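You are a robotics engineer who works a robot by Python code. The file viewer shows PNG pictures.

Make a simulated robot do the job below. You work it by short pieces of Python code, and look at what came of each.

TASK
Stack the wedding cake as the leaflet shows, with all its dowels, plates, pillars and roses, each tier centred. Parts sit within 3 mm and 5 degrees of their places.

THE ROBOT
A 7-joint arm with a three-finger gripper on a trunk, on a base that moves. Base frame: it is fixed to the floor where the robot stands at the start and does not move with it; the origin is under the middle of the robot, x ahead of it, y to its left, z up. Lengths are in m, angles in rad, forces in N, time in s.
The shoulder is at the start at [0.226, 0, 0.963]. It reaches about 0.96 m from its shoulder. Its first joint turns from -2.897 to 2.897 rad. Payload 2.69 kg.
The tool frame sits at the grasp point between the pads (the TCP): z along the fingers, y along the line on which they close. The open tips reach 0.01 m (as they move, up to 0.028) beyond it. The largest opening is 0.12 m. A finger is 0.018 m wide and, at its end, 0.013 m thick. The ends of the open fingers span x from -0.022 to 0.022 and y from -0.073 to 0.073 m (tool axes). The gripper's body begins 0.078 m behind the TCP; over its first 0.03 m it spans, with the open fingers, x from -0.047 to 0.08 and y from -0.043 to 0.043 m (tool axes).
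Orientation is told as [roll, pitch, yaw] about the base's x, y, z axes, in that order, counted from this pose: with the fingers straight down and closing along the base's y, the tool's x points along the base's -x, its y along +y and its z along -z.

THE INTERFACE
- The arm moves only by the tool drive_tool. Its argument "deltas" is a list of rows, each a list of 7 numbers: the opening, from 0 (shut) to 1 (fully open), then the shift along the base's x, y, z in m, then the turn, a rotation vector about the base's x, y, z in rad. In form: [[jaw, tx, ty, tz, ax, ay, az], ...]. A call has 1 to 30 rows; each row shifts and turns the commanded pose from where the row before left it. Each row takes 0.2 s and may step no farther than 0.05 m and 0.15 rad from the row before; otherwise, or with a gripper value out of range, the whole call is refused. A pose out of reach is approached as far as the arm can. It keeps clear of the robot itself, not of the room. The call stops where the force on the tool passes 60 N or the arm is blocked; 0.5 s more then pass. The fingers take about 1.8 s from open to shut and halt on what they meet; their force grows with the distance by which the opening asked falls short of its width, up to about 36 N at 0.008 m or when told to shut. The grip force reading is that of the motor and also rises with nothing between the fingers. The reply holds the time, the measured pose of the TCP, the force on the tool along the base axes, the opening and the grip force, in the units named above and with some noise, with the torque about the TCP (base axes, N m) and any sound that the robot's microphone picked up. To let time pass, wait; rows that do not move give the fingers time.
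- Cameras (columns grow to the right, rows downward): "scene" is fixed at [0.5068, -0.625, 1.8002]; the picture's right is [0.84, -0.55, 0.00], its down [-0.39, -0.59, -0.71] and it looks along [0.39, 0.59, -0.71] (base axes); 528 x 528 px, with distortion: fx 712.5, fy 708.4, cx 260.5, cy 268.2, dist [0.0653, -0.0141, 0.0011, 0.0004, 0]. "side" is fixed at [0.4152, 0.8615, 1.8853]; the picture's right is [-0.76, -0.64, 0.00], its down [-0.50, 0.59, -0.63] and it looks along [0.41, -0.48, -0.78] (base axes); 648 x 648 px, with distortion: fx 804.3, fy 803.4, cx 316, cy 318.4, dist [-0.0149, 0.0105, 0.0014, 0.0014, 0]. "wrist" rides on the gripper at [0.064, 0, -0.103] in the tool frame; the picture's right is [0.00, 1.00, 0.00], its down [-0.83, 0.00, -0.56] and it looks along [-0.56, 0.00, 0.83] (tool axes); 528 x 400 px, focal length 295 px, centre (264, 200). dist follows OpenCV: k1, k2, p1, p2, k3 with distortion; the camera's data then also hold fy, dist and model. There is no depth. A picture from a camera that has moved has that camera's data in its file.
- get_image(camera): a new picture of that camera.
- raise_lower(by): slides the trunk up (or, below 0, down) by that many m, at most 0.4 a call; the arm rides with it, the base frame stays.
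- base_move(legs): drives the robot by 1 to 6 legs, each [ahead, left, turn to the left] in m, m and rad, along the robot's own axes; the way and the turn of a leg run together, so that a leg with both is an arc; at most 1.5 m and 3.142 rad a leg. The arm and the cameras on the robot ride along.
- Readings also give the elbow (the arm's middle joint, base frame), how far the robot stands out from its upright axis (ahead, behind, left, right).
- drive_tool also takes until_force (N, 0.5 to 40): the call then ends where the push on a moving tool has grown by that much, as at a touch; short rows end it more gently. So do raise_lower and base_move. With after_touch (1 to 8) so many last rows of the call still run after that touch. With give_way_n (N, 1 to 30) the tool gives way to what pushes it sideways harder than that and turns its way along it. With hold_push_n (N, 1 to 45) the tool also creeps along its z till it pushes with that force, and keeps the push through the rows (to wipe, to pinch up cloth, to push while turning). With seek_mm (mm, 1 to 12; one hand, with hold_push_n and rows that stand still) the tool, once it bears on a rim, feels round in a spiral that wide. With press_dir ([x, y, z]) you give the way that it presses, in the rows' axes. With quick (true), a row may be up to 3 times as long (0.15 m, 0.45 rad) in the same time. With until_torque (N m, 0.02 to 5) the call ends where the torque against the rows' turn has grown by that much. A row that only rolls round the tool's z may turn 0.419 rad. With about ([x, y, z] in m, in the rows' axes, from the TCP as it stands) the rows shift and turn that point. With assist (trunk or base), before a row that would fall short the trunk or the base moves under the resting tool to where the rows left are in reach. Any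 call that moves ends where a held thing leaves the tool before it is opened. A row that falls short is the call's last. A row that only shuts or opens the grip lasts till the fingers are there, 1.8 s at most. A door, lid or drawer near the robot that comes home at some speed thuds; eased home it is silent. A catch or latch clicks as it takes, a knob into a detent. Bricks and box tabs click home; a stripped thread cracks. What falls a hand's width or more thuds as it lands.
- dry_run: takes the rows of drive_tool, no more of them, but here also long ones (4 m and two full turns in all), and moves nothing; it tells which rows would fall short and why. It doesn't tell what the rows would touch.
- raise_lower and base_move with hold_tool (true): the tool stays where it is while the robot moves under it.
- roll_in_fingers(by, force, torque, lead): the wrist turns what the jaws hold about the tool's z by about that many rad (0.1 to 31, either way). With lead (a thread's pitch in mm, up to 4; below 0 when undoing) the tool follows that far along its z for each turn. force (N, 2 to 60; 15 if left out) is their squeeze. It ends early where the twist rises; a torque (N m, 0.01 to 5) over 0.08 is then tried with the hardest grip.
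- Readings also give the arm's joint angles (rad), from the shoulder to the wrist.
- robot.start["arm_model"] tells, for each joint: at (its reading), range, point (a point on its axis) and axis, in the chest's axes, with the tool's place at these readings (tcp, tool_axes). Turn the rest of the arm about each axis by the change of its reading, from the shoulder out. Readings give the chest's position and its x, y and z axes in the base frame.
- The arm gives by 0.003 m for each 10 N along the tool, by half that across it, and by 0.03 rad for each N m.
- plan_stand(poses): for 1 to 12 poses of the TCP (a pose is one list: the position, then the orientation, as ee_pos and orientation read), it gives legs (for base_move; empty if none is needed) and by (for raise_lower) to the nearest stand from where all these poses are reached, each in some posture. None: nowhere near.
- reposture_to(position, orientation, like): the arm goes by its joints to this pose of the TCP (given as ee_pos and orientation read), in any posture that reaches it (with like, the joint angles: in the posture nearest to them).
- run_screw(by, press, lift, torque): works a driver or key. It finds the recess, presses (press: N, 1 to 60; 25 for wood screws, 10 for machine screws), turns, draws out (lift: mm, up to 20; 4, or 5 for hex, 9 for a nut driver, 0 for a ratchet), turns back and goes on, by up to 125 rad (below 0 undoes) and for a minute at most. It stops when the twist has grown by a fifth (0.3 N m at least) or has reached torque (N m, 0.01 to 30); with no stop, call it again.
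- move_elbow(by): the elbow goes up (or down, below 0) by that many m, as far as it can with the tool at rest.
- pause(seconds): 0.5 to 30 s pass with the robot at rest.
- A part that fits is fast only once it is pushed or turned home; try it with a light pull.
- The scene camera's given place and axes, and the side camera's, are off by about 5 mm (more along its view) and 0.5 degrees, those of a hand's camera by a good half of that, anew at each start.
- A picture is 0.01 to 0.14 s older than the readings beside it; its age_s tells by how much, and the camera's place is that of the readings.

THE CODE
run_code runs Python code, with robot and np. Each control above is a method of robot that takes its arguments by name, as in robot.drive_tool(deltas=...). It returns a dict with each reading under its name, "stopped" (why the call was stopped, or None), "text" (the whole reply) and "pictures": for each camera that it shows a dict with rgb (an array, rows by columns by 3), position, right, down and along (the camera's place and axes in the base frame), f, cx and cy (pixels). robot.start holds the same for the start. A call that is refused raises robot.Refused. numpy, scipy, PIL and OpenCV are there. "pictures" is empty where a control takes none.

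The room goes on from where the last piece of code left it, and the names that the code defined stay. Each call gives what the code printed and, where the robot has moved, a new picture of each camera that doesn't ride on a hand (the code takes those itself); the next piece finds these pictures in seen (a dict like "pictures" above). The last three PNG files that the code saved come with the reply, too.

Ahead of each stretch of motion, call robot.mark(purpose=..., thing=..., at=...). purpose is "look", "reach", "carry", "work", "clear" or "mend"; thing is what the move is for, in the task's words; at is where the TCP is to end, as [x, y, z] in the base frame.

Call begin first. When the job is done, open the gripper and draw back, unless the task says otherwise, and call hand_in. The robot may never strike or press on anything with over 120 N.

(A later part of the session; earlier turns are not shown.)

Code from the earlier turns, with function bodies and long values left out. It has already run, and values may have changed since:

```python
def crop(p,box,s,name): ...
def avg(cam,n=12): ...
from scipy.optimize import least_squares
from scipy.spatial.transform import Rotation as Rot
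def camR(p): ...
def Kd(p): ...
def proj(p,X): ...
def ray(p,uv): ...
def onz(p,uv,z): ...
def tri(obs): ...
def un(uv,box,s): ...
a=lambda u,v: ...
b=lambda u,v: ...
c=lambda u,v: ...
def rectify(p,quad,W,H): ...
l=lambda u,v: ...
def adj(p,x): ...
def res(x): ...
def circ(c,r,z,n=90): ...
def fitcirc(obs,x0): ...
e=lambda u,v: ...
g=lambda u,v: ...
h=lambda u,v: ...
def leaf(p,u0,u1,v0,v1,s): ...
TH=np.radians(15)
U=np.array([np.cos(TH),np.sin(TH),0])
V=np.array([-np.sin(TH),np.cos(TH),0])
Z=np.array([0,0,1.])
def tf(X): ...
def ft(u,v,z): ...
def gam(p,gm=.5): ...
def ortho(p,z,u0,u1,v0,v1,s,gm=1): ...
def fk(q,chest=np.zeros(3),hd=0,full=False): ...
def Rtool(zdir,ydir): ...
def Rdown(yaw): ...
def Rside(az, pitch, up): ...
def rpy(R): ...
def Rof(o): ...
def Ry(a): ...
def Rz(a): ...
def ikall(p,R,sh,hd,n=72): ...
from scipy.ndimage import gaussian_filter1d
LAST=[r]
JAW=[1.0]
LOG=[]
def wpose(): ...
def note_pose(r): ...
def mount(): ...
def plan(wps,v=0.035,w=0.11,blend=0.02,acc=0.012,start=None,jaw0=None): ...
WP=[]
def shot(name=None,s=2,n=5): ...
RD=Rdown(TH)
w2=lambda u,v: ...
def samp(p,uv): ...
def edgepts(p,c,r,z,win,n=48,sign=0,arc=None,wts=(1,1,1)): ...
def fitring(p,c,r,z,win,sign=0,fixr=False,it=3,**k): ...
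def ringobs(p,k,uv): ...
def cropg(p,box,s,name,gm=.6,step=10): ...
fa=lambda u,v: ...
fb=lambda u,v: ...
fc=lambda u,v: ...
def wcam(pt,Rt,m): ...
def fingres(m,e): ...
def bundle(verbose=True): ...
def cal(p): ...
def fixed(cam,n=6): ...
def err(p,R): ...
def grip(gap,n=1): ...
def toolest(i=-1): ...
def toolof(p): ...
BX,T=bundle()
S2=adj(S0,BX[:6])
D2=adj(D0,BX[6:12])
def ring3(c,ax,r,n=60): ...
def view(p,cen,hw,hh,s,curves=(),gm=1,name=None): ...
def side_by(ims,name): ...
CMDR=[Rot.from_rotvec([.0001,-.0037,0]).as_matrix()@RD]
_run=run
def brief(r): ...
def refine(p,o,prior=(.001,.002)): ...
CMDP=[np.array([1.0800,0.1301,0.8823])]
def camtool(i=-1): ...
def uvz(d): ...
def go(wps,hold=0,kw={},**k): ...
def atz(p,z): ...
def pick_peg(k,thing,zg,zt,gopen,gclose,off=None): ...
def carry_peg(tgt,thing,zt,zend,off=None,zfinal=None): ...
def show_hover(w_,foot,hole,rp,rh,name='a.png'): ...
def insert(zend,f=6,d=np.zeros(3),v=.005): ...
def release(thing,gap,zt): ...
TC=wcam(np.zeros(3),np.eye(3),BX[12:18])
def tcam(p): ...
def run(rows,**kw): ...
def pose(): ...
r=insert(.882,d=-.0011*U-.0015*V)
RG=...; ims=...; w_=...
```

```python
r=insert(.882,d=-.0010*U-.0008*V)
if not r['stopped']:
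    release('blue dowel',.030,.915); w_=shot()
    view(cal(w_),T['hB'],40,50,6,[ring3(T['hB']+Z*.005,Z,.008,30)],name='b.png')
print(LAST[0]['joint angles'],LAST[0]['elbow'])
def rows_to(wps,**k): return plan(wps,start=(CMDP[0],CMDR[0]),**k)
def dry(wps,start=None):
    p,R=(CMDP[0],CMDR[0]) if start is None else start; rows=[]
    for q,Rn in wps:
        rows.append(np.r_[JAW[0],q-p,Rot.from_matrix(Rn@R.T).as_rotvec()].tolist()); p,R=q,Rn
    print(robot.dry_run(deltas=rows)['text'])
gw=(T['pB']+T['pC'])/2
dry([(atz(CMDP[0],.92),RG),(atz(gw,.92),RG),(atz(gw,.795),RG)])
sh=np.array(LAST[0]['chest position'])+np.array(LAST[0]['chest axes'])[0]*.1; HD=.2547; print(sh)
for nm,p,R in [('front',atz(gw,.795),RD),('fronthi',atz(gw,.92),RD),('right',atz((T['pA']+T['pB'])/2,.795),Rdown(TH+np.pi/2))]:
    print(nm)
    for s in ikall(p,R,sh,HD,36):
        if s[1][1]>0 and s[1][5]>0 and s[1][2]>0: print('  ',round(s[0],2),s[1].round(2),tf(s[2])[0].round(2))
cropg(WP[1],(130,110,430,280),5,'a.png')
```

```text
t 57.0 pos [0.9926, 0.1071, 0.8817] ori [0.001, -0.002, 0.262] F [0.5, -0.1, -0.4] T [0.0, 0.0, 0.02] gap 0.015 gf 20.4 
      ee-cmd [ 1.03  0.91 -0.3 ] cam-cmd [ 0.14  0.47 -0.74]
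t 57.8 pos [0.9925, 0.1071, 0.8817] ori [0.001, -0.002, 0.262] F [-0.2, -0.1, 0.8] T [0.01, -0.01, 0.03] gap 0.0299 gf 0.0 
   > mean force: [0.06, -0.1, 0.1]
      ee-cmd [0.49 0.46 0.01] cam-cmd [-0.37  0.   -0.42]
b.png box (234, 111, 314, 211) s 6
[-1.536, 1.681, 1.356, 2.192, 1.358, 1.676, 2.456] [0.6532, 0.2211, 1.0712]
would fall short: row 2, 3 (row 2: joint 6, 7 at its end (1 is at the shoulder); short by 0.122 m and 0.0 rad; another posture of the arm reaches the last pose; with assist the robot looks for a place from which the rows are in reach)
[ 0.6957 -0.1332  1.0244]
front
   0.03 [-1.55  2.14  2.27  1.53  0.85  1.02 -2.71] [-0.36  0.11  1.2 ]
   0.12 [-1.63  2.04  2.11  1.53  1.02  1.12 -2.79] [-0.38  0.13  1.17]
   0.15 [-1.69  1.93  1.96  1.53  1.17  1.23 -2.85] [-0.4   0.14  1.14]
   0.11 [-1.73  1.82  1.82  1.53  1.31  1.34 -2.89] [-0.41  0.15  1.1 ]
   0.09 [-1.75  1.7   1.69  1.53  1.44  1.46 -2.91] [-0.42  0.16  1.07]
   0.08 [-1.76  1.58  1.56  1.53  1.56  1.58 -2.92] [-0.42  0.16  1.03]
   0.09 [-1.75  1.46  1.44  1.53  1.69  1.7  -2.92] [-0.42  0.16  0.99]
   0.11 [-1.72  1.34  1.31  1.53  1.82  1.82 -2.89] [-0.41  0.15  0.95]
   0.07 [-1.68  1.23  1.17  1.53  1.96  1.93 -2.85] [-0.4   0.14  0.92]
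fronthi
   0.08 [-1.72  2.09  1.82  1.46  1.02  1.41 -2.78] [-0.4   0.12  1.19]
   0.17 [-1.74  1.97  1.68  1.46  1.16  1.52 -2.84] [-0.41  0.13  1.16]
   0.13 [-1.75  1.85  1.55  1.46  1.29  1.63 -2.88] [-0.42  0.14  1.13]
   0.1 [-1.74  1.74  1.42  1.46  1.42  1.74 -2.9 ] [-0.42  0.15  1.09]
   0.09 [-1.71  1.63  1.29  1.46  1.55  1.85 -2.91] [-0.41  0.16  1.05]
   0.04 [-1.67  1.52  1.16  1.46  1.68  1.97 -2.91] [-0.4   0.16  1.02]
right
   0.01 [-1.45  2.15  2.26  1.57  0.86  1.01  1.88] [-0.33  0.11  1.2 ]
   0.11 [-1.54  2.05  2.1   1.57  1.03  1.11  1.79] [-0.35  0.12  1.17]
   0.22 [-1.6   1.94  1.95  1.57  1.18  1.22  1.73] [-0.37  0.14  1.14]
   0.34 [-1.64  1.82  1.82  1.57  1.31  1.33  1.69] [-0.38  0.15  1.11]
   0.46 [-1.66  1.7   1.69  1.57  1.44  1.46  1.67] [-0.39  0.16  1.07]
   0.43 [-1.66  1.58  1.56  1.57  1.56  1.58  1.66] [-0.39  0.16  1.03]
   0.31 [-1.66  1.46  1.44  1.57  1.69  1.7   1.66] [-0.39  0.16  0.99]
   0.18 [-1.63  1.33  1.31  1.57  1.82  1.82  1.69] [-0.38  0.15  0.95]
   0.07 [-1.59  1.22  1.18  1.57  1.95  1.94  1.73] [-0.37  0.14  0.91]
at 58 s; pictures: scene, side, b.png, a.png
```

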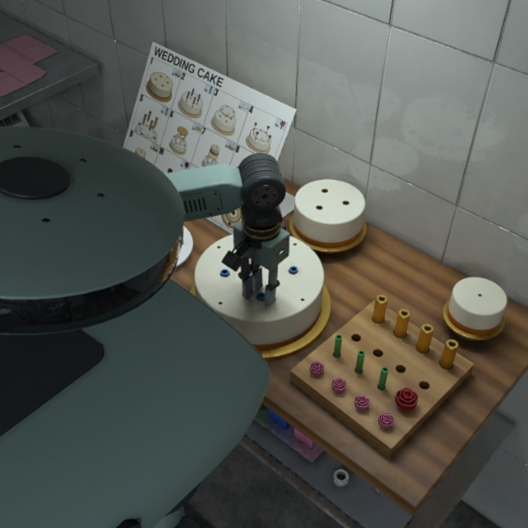

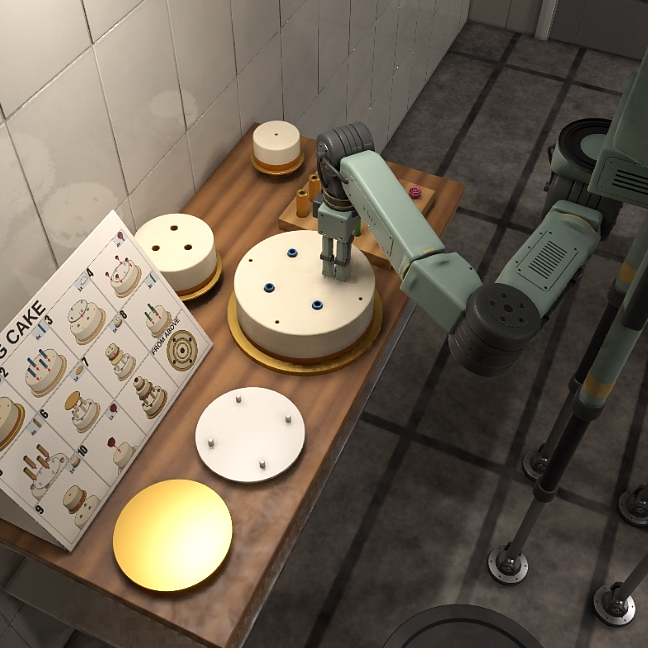

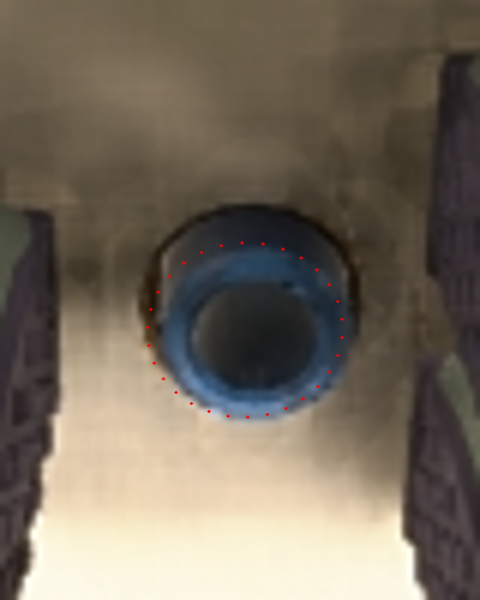

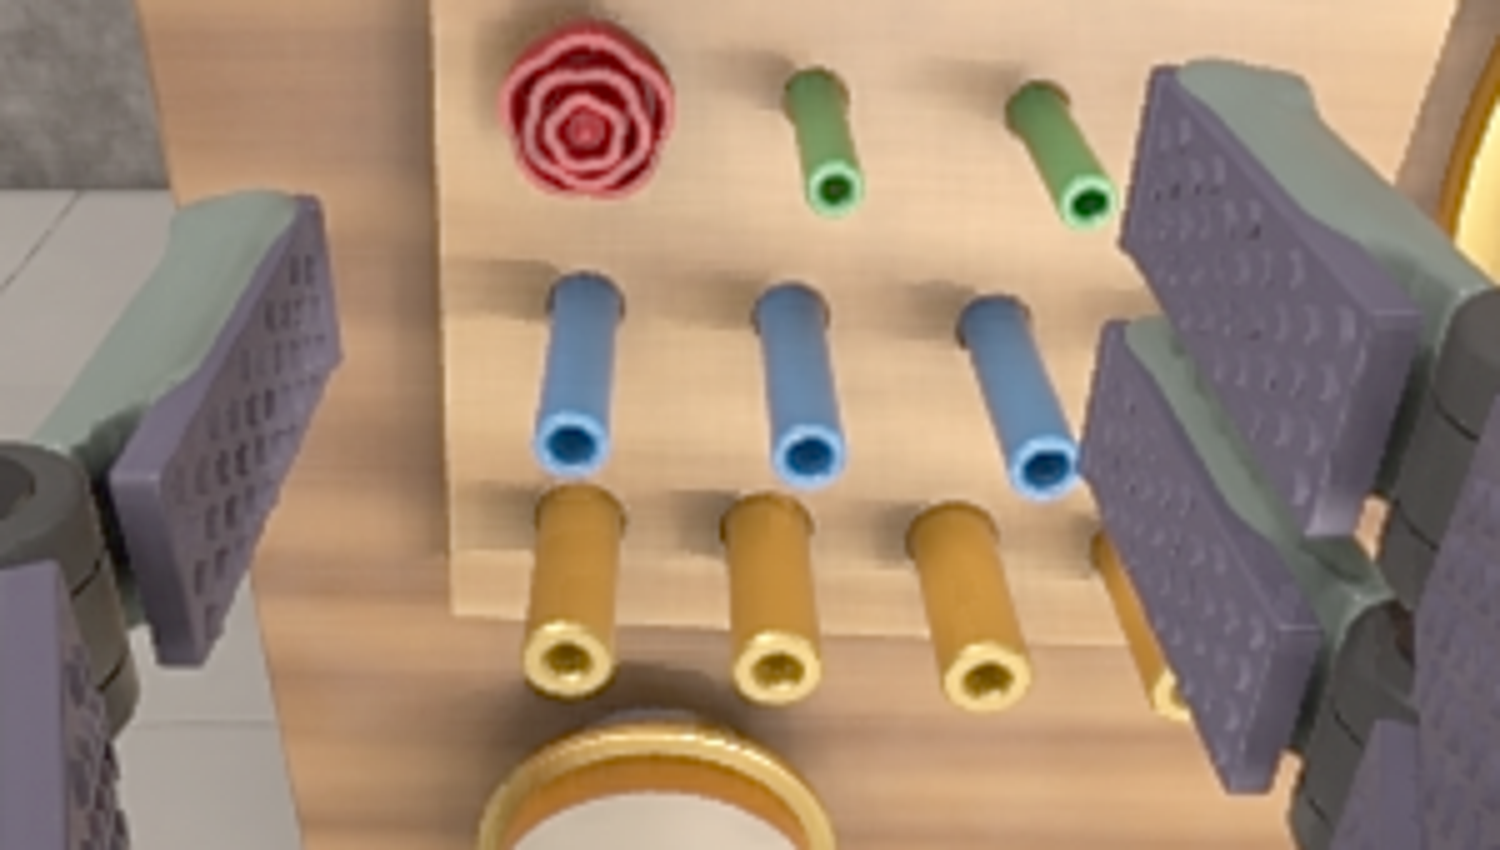

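```python
fd=lambda u,v: un((u,v),(130,110),5)
F=[[fd(320,197),fd(343,360),fd(160,480),fd(200,665)],[fd(1152,70),fd(1120,247),fd(1378,315),fd(1312,535)],[fd(1105,323),fd(1081,470),fd(1275,630),fd(1235,793)]]
def f1(x):
    return np.concatenate([(proj(TC,[[xc+sx*.0086,sy*(.0378+dy),zz] for zz,dy in ((x[0],0),(x[0]-.0463,.0017)) for sx in (1,-1)])-np.array(uv)).ravel() for (xc,sy),uv in zip([(0,-1),(.013,1),(-.013,1)],F)])
s=least_squares(f1,[.025]); print(s.x,np.abs(s.fun).max())
gs=np.array([.1202,.0756,.0345]); zs=np.array([.01,s.x[0],.0285])
sf=least_squares(lambda x:x[0]+np.sqrt(x[1]**2-(gs/2-x[2])**2)-zs,[-.03,.06,.02]); print(sf.x)
def tipz(g): return sf.x[0]+np.sqrt(sf.x[1]**2-(g/2-sf.x[2])**2)
print([(g,round(float(tipz(g)),4)) for g in (0,.005,.015,.025,.04,.06,.08,.09,.0975,.106,.11,.12)])
RW=Rot.from_euler('z',np.pi/2).as_matrix()@RG
gw=(T['pA']+T['pB'])/2-V*.0065
robot.mark(purpose='reach',thing='white plate',at=atz(gw,.797).tolist())
Rm=Rot.from_euler('z',.15).as_matrix()@RG
wps=[(atz(CMDP[0],.92),Rm,.036),(atz(gw-V*.03,.92),RW,.108),(atz(gw,.87),RW,.108)]
print(robot.dry_run(deltas=rows_to(wps,w=.13).tolist())['text'])
go(wps,w=.13,hold=1); w_=shot('a.png')
```

```text
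[0.0242] 1.5780919437194143
[-0.037   0.0655  0.0144]
[(0, 0.027), (0.005, 0.0275), (0.015, 0.0282), (0.025, 0.0285), (0.04, 0.0283), (0.06, 0.0267), (0.08, 0.0234), (0.09, 0.021), (0.0975, 0.0188), (0.106, 0.016), (0.11, 0.0145), (0.12, 0.0101)]
every row is in reach
t 61.6 pos [0.9344, 0.367, 0.871] ori [0.004, -0.003, 1.831] F [0.6, -0.5, -0.4] T [0.0, 0.0, -0.02] gap 0.1075 gf 0.0 
      ee-cmd [ 0.49 -0.08  1.  ] cam-cmd [ 1.34 -0.48  0.96]
at 62 s; pictures: scene, side, a.png
```

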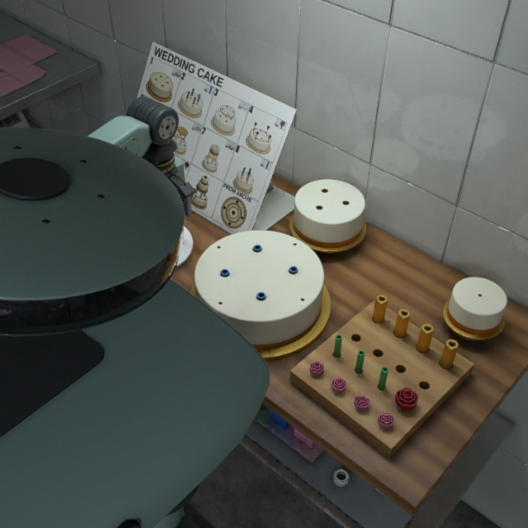

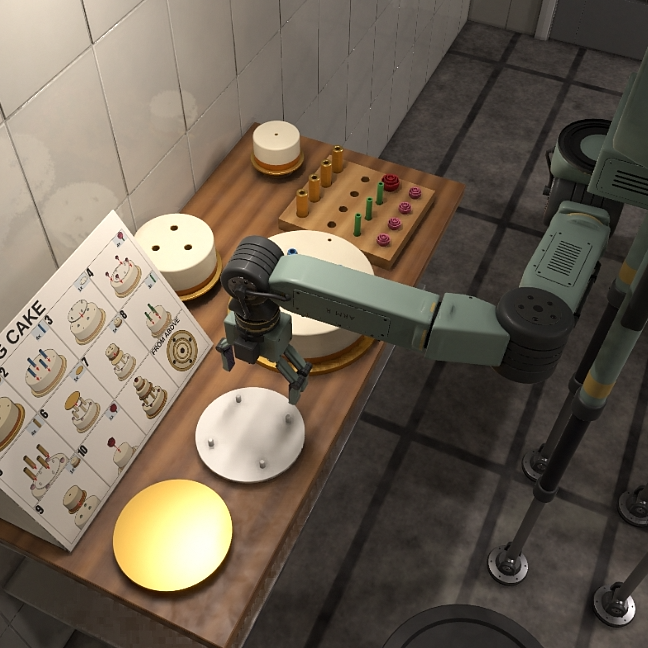

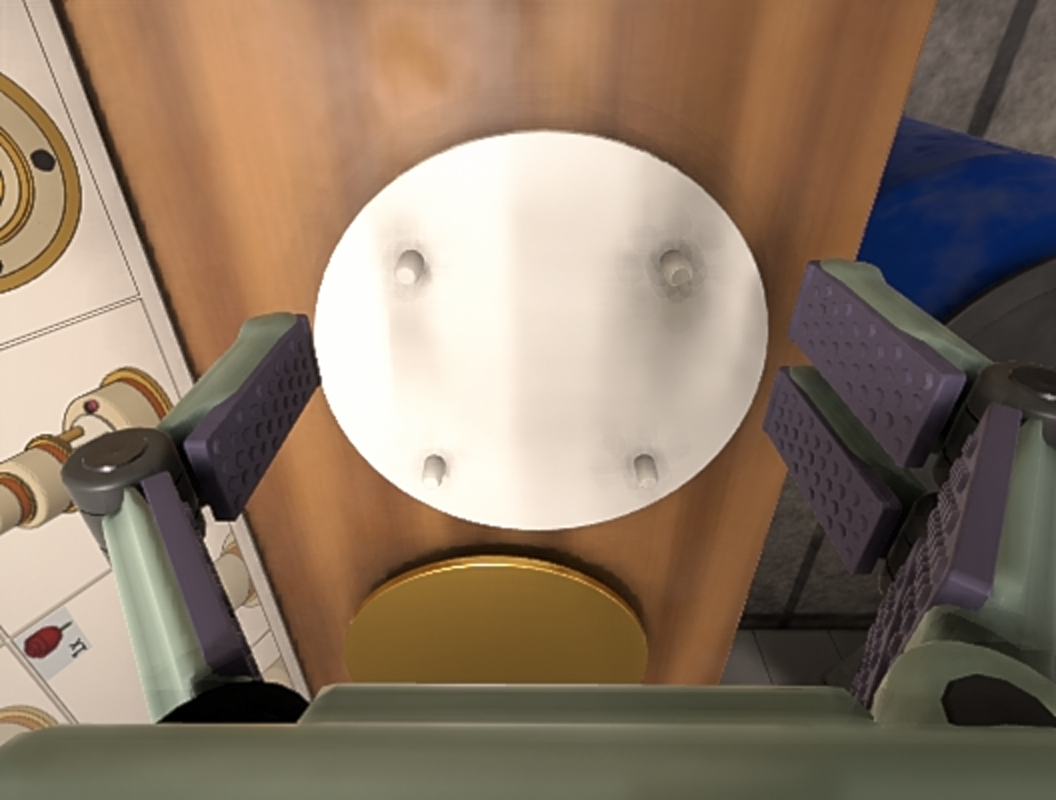

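```python
wW=cal(WP[-1])
def multicirc(cams,x0,win=.004,arcs=None,signs=None,n=90,it=3,fix={}):
    x=np.array(x0,float)
    for _ in range(it):
        obs=[]
        for i,p in enumerate(cams):
            E,g=edgepts(p,x[:2],x[2],x[3],win,n=n,arc=None if arcs is None else arcs[i],sign=0 if signs is None else signs[i]); obs.append((p,proj(p,np.c_[E,np.full(len(E),x[3])])))
        def f(y):
            r=[np.hypot(*(onz(p,uv,y[3])[:,:2]-y[:2]).T)-y[2] for p,uv in obs]
            return np.concatenate(r+[[100*(y[i]-v)] for i,v in fix.items()])
        s=least_squares(f,x,loss='cauchy',f_scale=.0003); x=s.x
    return x,np.median(np.abs(s.fun))
print('white',multicirc([S2,D2,wW],[.921,.4175,.086,.777],signs=[-1,-1,-1]))
print('white w',multicirc([wW],[.921,.4175,.086,.777],signs=[-1],fix={3:.777}))
print('gold',multicirc([S2,D2],[.893,.614,.086,.777]))
wc=np.mean([T[k] for k in ('pA','pB','pC','pD')],0); print(wc)
ims=[view(wW,T[k],16,16,13,[ring3(atz(T[k],.777),Z,.004,16),ring3(atz(T[k],.788),Z,.004,16)]) for k in ('pA','pB','pC','pD')]
side_by(ims,'a.png')
view(wW,(250,305),90,45,8,gm=.6,name='b.png')
side_by([view(D2,T[k],8,10,26,[ring3(atz(T[k],.777),Z,.004,16),ring3(atz(T[k],.788),Z,.004,16)]) for k in ('pA','pB','pC','pD')],'c.png')
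```

```text
white (array([0.9213, 0.4178, 0.0869, 0.7776]), np.float64(0.0002431189726645397))
white w (array([0.921 , 0.4181, 0.087 , 0.777 ]), np.float64(9.718007757482383e-05))
gold (array([0.8926, 0.6147, 0.0865, 0.7782]), np.float64(0.00025130316167532724))
[0.9209 0.4173 0.7864]
b.png box (160, 260, 340, 350) s 8
at 62 s; pictures: a.png, b.png, c.png
```

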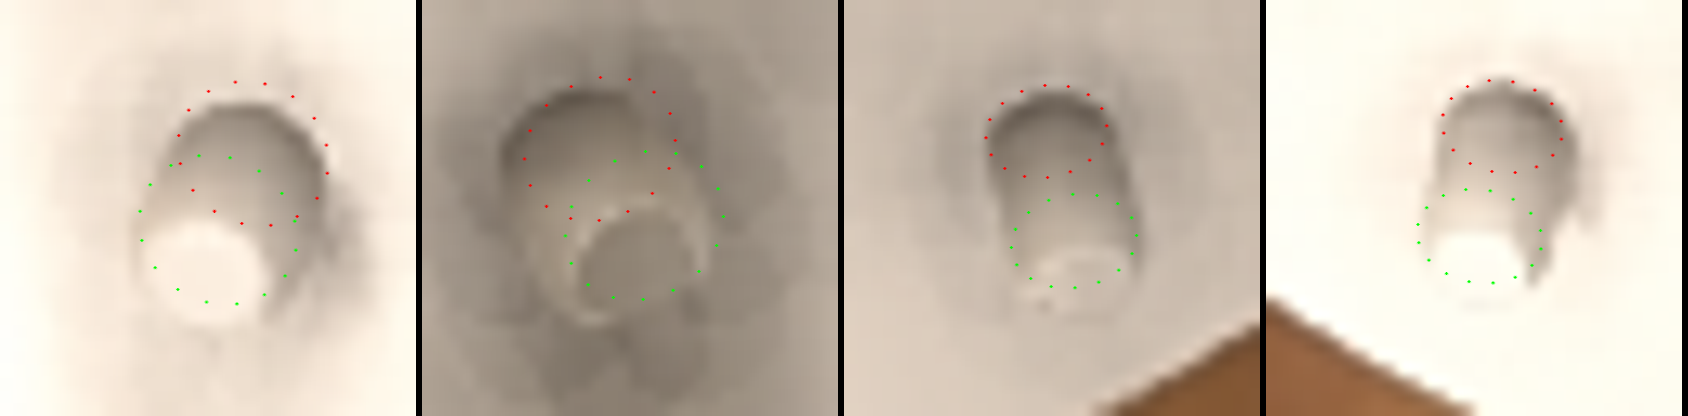

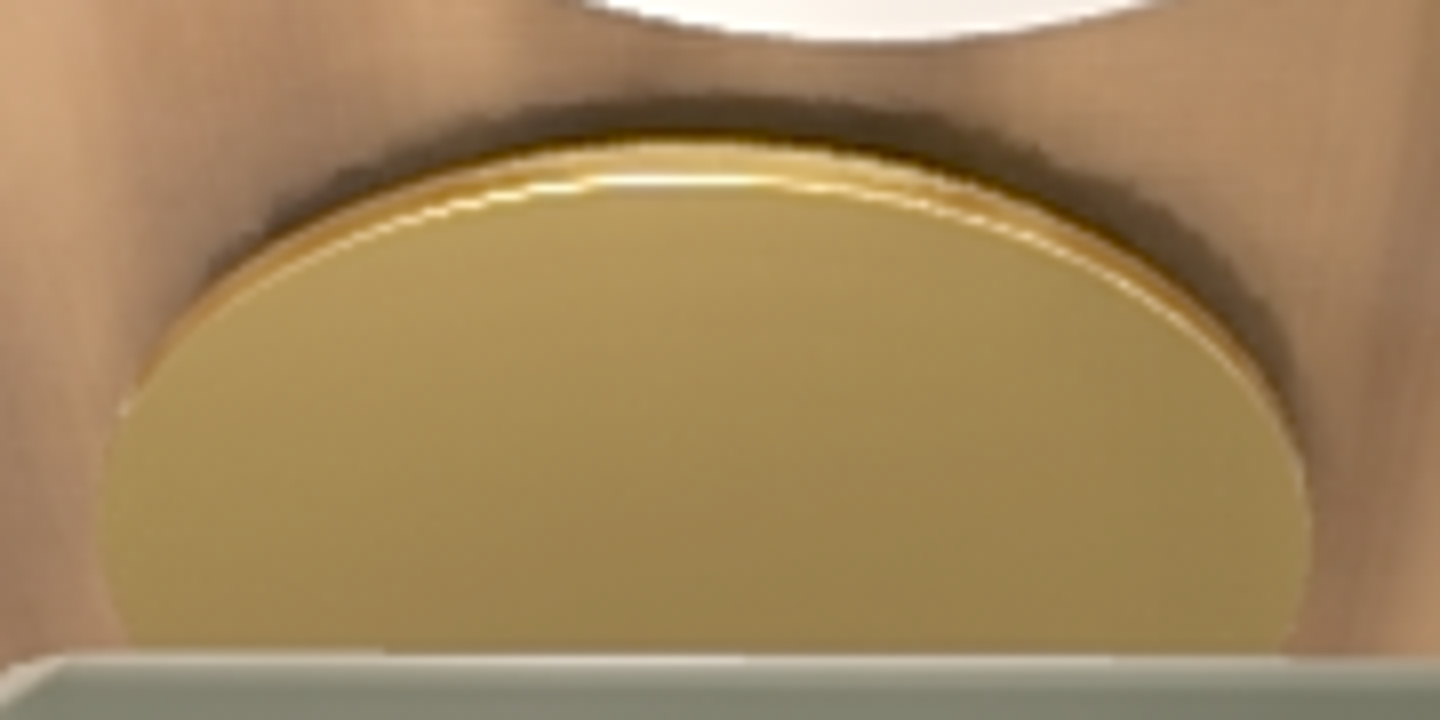

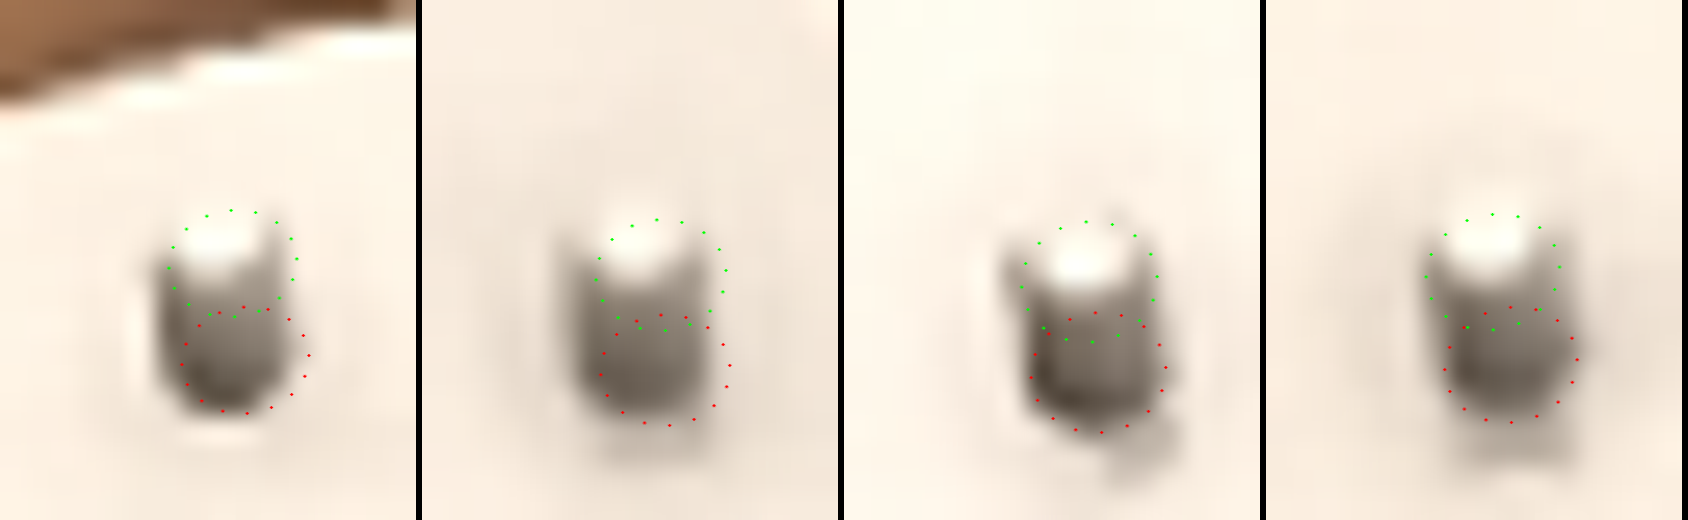

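```python
def vpix(p,cen,hw,hh,s,u,v):
    a,b=proj(p,cen)[0] if len(cen)==3 else cen; return un((u,v),(int(a-hw),int(b-hh)),s)
uv=[vpix(wW,T[k],16,16,13,*q) for k,q in zip(('pA','pB','pC','pD'),[(202,272),(215,258),(241,274),(216,262)])]
SQ=np.array([[1,-1],[-1,-1],[-1,1],[1,1]])/np.sqrt(2)
def square(x,z,r=.064):
    a=TH+x[2]; Rr=np.array([[np.cos(a),-np.sin(a)],[np.sin(a),np.cos(a)]]); return np.c_[x[:2]+r*SQ@Rr.T,np.full(4,z)]
s=least_squares(lambda x:(proj(wW,square(x,x[3]))-uv).ravel(),[.921,.418,0,.79]); print(s.x,s.fun)
s=least_squares(lambda x:(proj(wW,square(x,.790))-uv).ravel(),[.921,.418,0]); print(s.x,s.fun)
H4=np.array([T[k] for k in ('hA','hB','hC','hD')])
sh_=least_squares(lambda x:(square(x,.8506,x[3])-H4).ravel(),[1.024,.163,0,.064]); print(sh_.x,sh_.fun)
WPL=np.r_[.9212,.4180,s.x[2]]; PG=square(WPL,.79); print(PG)
```

```text
[0.9209 0.4179 0.0021 0.7908] [ 0.2807 -0.1389 -0.2954 -0.1513  0.1195  0.2122 -0.1009  0.1532]
[0.9207 0.4182 0.0021] [ 0.5787 -0.0255 -0.5983 -0.038  -0.0667 -0.0578  0.0923 -0.1165]
[1.0247 0.1625 0.0017 0.0639] [-0.0002  0.     -0.0001  0.     -0.0001 -0.      0.0001 -0.     -0.      0.0001  0.0001 -0.    ]
[[0.9767 0.3861 0.79  ]
 [0.8893 0.3625 0.79  ]
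 [0.8657 0.4499 0.79  ]
 [0.9531 0.4735 0.79  ]]
at 62 s; pictures: none, as the robot has not moved
```

```python
SK=.044
RW=Rot.from_euler('z',np.pi/2+SK+.002).as_matrix()@Rot.from_rotvec([-.001,.002,0]).as_matrix()@RG
gw=atz((PG[0]+PG[1])/2-V*.0065,.7965)
go([(gw+Z*.03,RW,.110),(gw,RW,.110)],v=.02,hold=1); w_=shot('a.png')
p,R=pose(); print([(R.T@(q-p)).round(4) for q in PG])
view(cal(w_),(264,200),200,100,4,[ring3(q+Z*.0008,Z,.004,16) for q in PG]+[circ(WPL,.087,.7778,120)],name='b.png')
view(cal(w_),(250,320),100,30,8,gm=.5,name='c.png')
```

```text
t 63.2 pos [0.9336, 0.3679, 0.7971] ori [0.001, 0.004, 1.873] F [0.1, -0.5, 0.2] T [0.01, -0.01, 0.03] gap 0.1092 gf 0.0 
      ee-cmd [-1.08  0.15  0.6 ] cam-cmd [-1.42  0.5   0.19]
[array([-0.0045, -0.0465,  0.0068]), array([-0.008 ,  0.044 ,  0.0069]), array([-0.0984,  0.0404,  0.0065]), array([-0.0949, -0.05  ,  0.0064])]
b.png box (64, 100, 464, 300) s 4
c.png box (150, 290, 350, 350) s 8
at 63 s; pictures: scene, side, a.png, b.png, c.png
```

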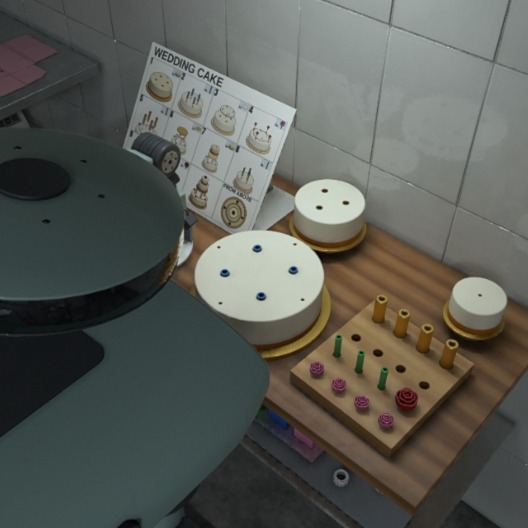

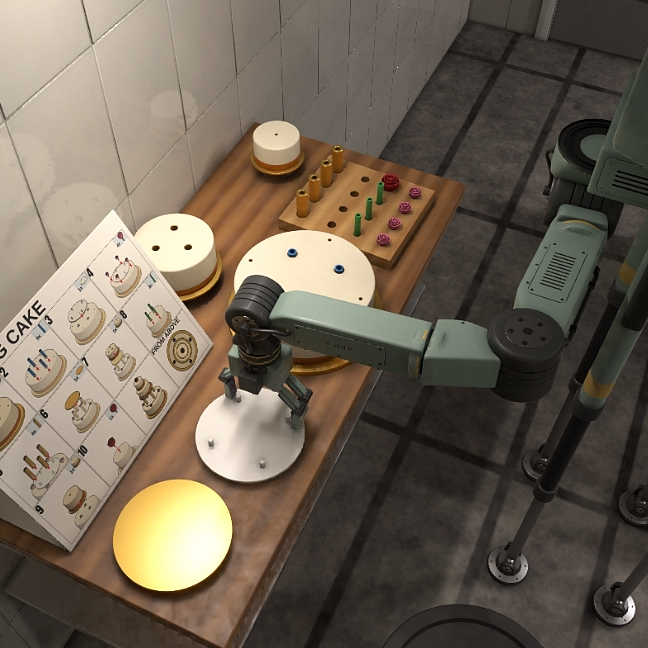

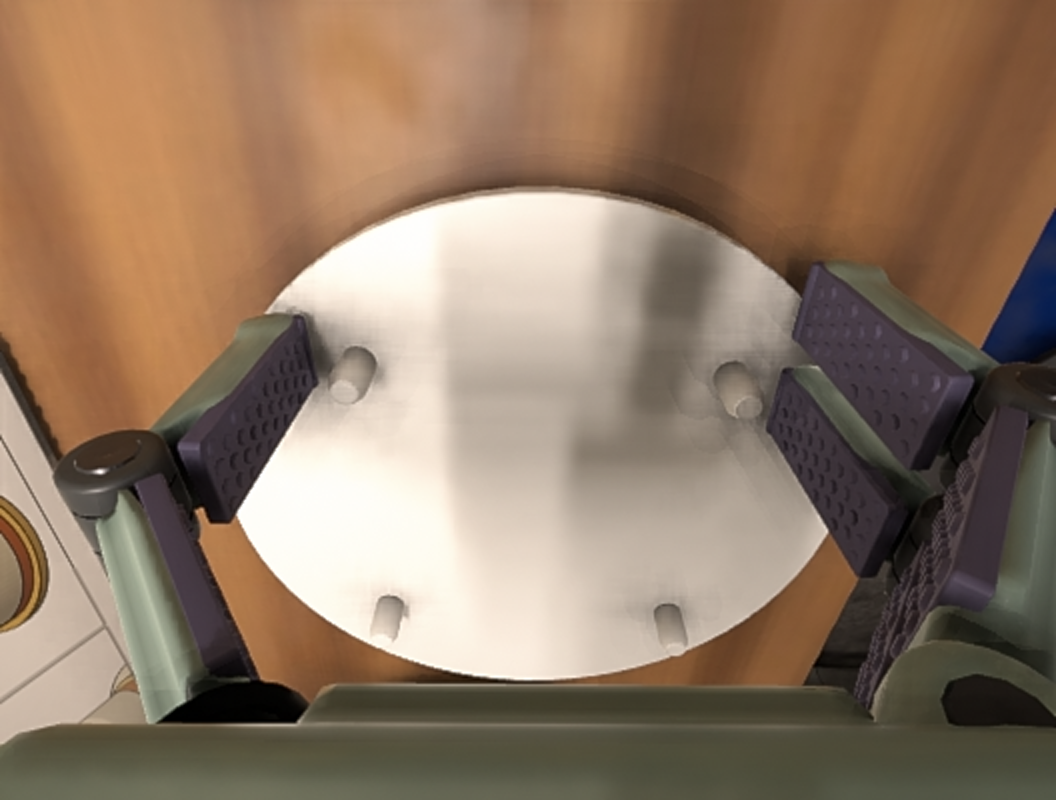

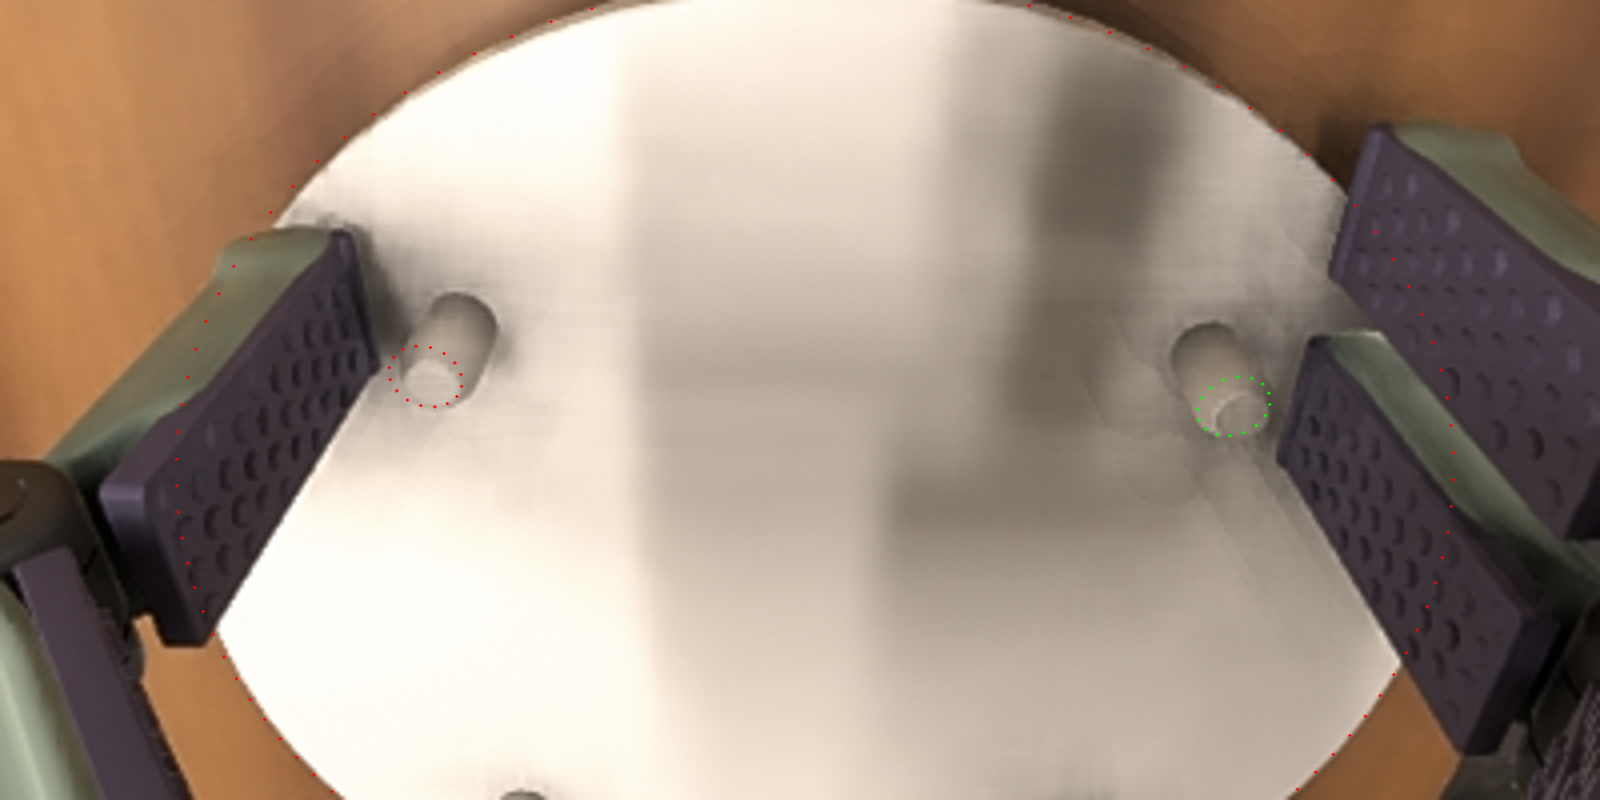

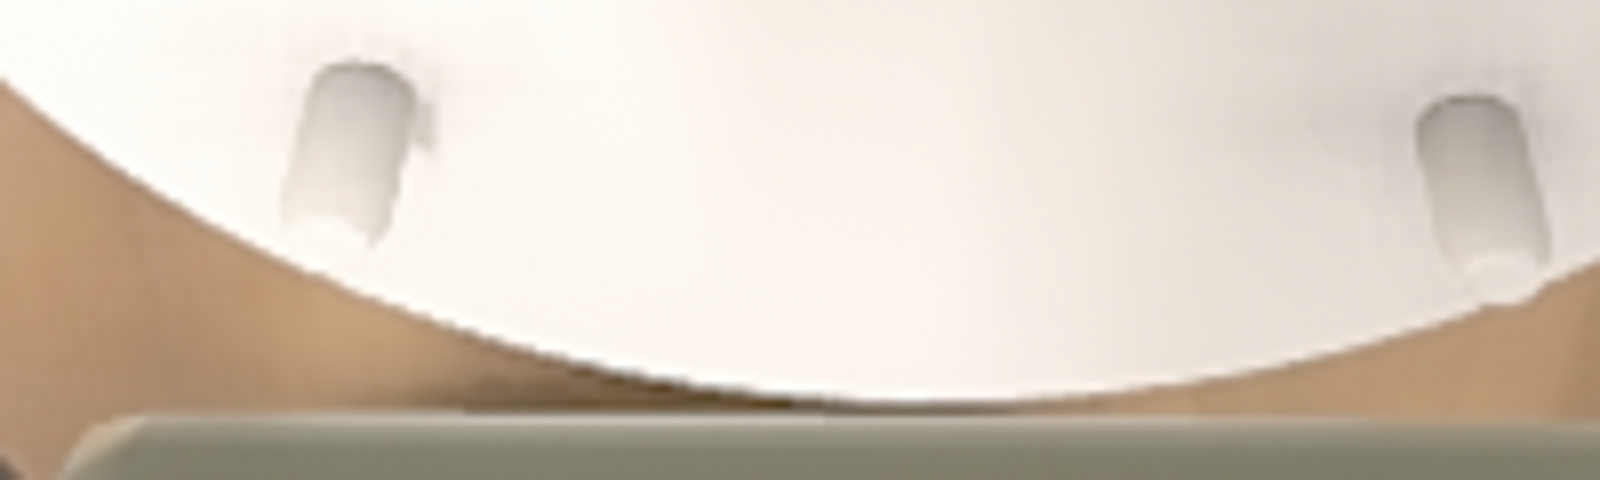

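```python
grip(.089); wg=shot()
robot.mark(purpose='carry',thing='white plate',at=ft(-.052,-.0015,.881).tolist())
go([(CMDP[0]+Z*.04,None,None)],v=.015,acc=.006,hold=1); wl=shot('a.png')
def fitplate(p,x0,r=.087,arcs=None,sign=-1,win=.004,n=120):
    """plate pose in the picture's frame: centre x,y,z and two tilts; returns centre and normal"""
    x=np.array(x0,float)
    for it in range(4):
        Rn=Rot.from_rotvec([x[3],x[4],0]).as_matrix()
        q=dict(p); q['position']=Rn.T@(p['position']-x[:3]); q['right'],q['down'],q['along']=camR(p)@Rn
        uv=[]
        for arc in (arcs or [None]):
            E,g=edgepts(q,[0,0],r,0,win,n=n,sign=sign,arc=arc); uv.append(proj(q,np.c_[E,np.zeros(len(E))]))
        uv=np.vstack(uv); rays=ray(p,uv)
        def f(y):
            nn=Rot.from_rotvec([y[3],y[4],0]).as_matrix()[:,2]; t=((y[:3]-p['position'])@nn)/(rays@nn); Q=p['position']+rays*t[:,None]
            return np.linalg.norm(Q-y[:3],axis=1)-r
        s=least_squares(f,x,loss='cauchy',f_scale=.0002); x=s.x
    return x,np.median(np.abs(s.fun))
for x in (WP[-3],wg,wl): print(fitplate(tcam(x),[-.0515,-.003,.0188,0,0]))
side_by([view(tcam(x),(264,215),185,135,2.2) for x in (wg,wl)],'b.png')
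```

```text
t 64.2 pos [0.9332, 0.3689, 0.7974] ori [0.0, 0.004, 1.873] F [-0.2, -1.7, 2.3] T [0.12, -0.11, 0.02] gap 0.0997 gf 33.5 
   > mean force: [0.08, -0.16, 1.82]
      ee-cmd [-0.42  1.03  0.62] cam-cmd [-0.28  0.58  2.36]
t 65.5 pos [0.9361, 0.3672, 0.8375] ori [0.001, 0.005, 1.873] F [-0.1, 0.2, -0.2] T [-0.04, 0.0, 0.04] gap 0.0997 gf 32.6 
      ee-cmd [ 1.94 -1.36  0.72] cam-cmd [ 0.89 -1.01 -0.31]
(array([-0.0523, -0.0025,  0.0194,  0.0026, -0.0056]), np.float64(0.00015928232569503709))
(array([-0.0523, -0.0019,  0.0211,  0.0017, -0.0038]), np.float64(0.00017857190864365574))
(array([-0.0523, -0.0019,  0.0211,  0.0017, -0.0016]), np.float64(0.00016852844492598607))
at 66 s; pictures: scene, side, a.png, b.png
```

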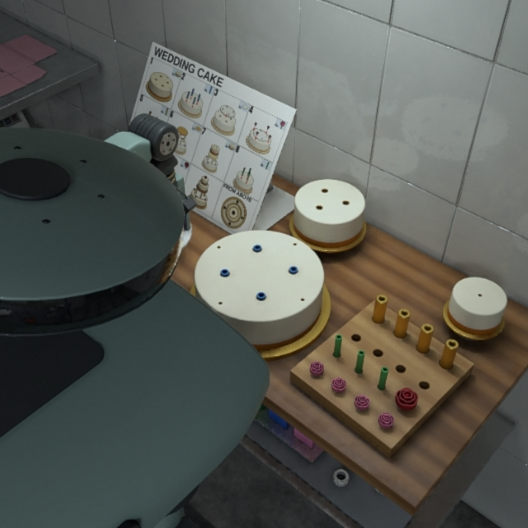

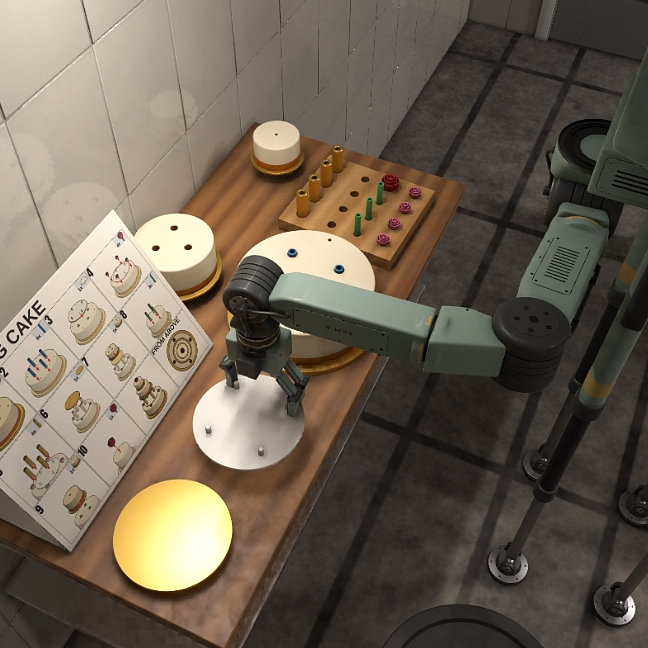

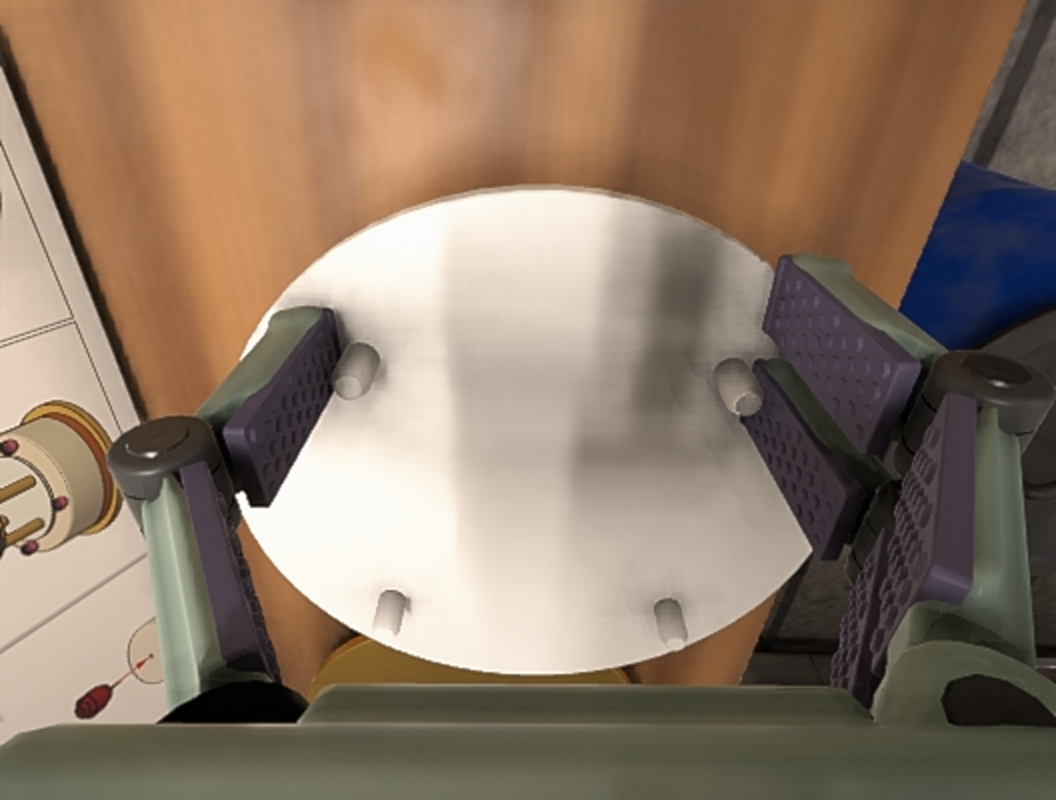

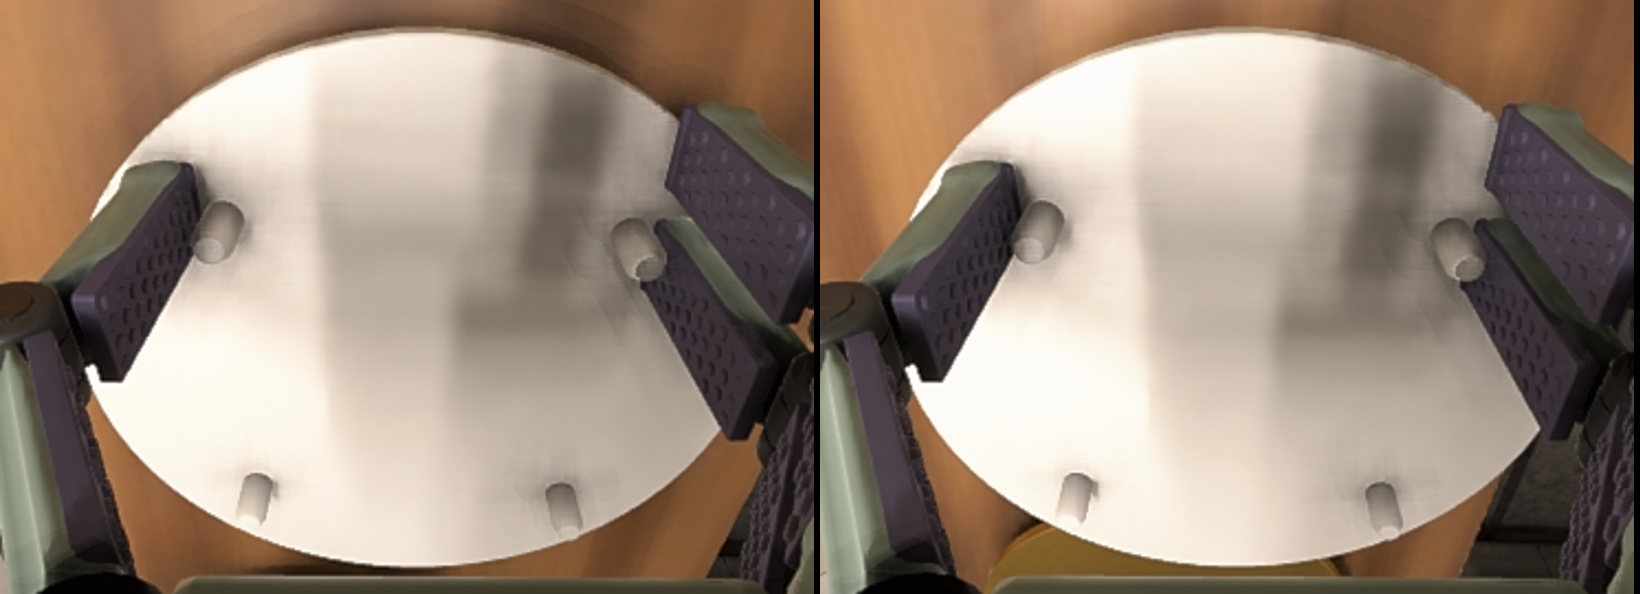

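```python
def lineedge(p,z,u0,vs,win=.008,axis='u'):
    out=[]
    for v in vs:
        uu=u0+np.linspace(-win,win,81); X=np.array([ft(u,v,z) if axis=='u' else ft(v,u,z) for u in uu]); I=samp(p,proj(p,X))
        g=np.linalg.norm(gaussian_filter1d(I,3,axis=0,order=1),axis=1); out.append(uu[g.argmax()])
    return np.array(out)
for z in (.754,.758,.762):
    print(z,np.median(lineedge(wW,z,-.156,np.linspace(.17,.24,15))),np.median(lineedge(cal(WP[1]),z,-.46,np.linspace(-.14,-.02,15),axis='v')),'| scene front',np.median(lineedge(S2,z,-.156,np.linspace(.17,.3,15),win=.006)),'side right',np.median(lineedge(D2,z,-.46,np.linspace(-.14,0,15),axis='v',win=.012)))
CC=np.array([1.0247,.1625,0])
s_=fixed('scene',10)
PLt=np.array([-.0523,-.0019,.0211])
RP=Rot.from_euler('z',-np.pi/2).as_matrix()@Rot.from_rotvec([0,-.002,0]).as_matrix()@CMDR[0]
RP=Rot.from_euler('z',SK+.002).as_matrix()@RG
hv=atz(CC-Rdown(TH+SK)@PLt,.903); print(hv,tf(hv))
wps=[(atz(CMDP[0],.925),None,None),(atz(hv,.925),RP,None),(hv,RP,None)]
rows=rows_to(wps,v=.028,w=.11,acc=.008); print(robot.dry_run(deltas=rows.tolist())['text'])
go(wps,v=.028,w=.11,acc=.008,hold=1); wh=shot('a.png')
print(fitplate(tcam(wh),[-.0523,-.0019,.0211,0,0]))
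```

```text
0.754 -0.1564 -0.46280000000000004 | scene front -0.15225 side right -0.4645
0.758 -0.154 -0.4612 | scene front -0.1548 side right -0.46
0.762 -0.1516 -0.45980000000000004 | scene front -0.15645 side right -0.4552
[0.9743 0.1486 0.903 ] [[-0.0522 -0.002   0.903 ]]
every row is in reach
t 70.3 pos [0.9743, 0.1493, 0.9023] ori [0.0, -0.001, 0.306] F [-0.6, 0.4, -1.3] T [-0.05, 0.07, -0.02] gap 0.0997 gf 33.4 
      ee-cmd [ 0.23  0.7  -0.7 ] cam-cmd [-1.66 -0.34 -0.95]
(array([-0.0515, -0.0022,  0.0214, -0.0003, -0.0065]), np.float64(0.0002534534869596816))
at 70 s; pictures: scene, side, a.png
```

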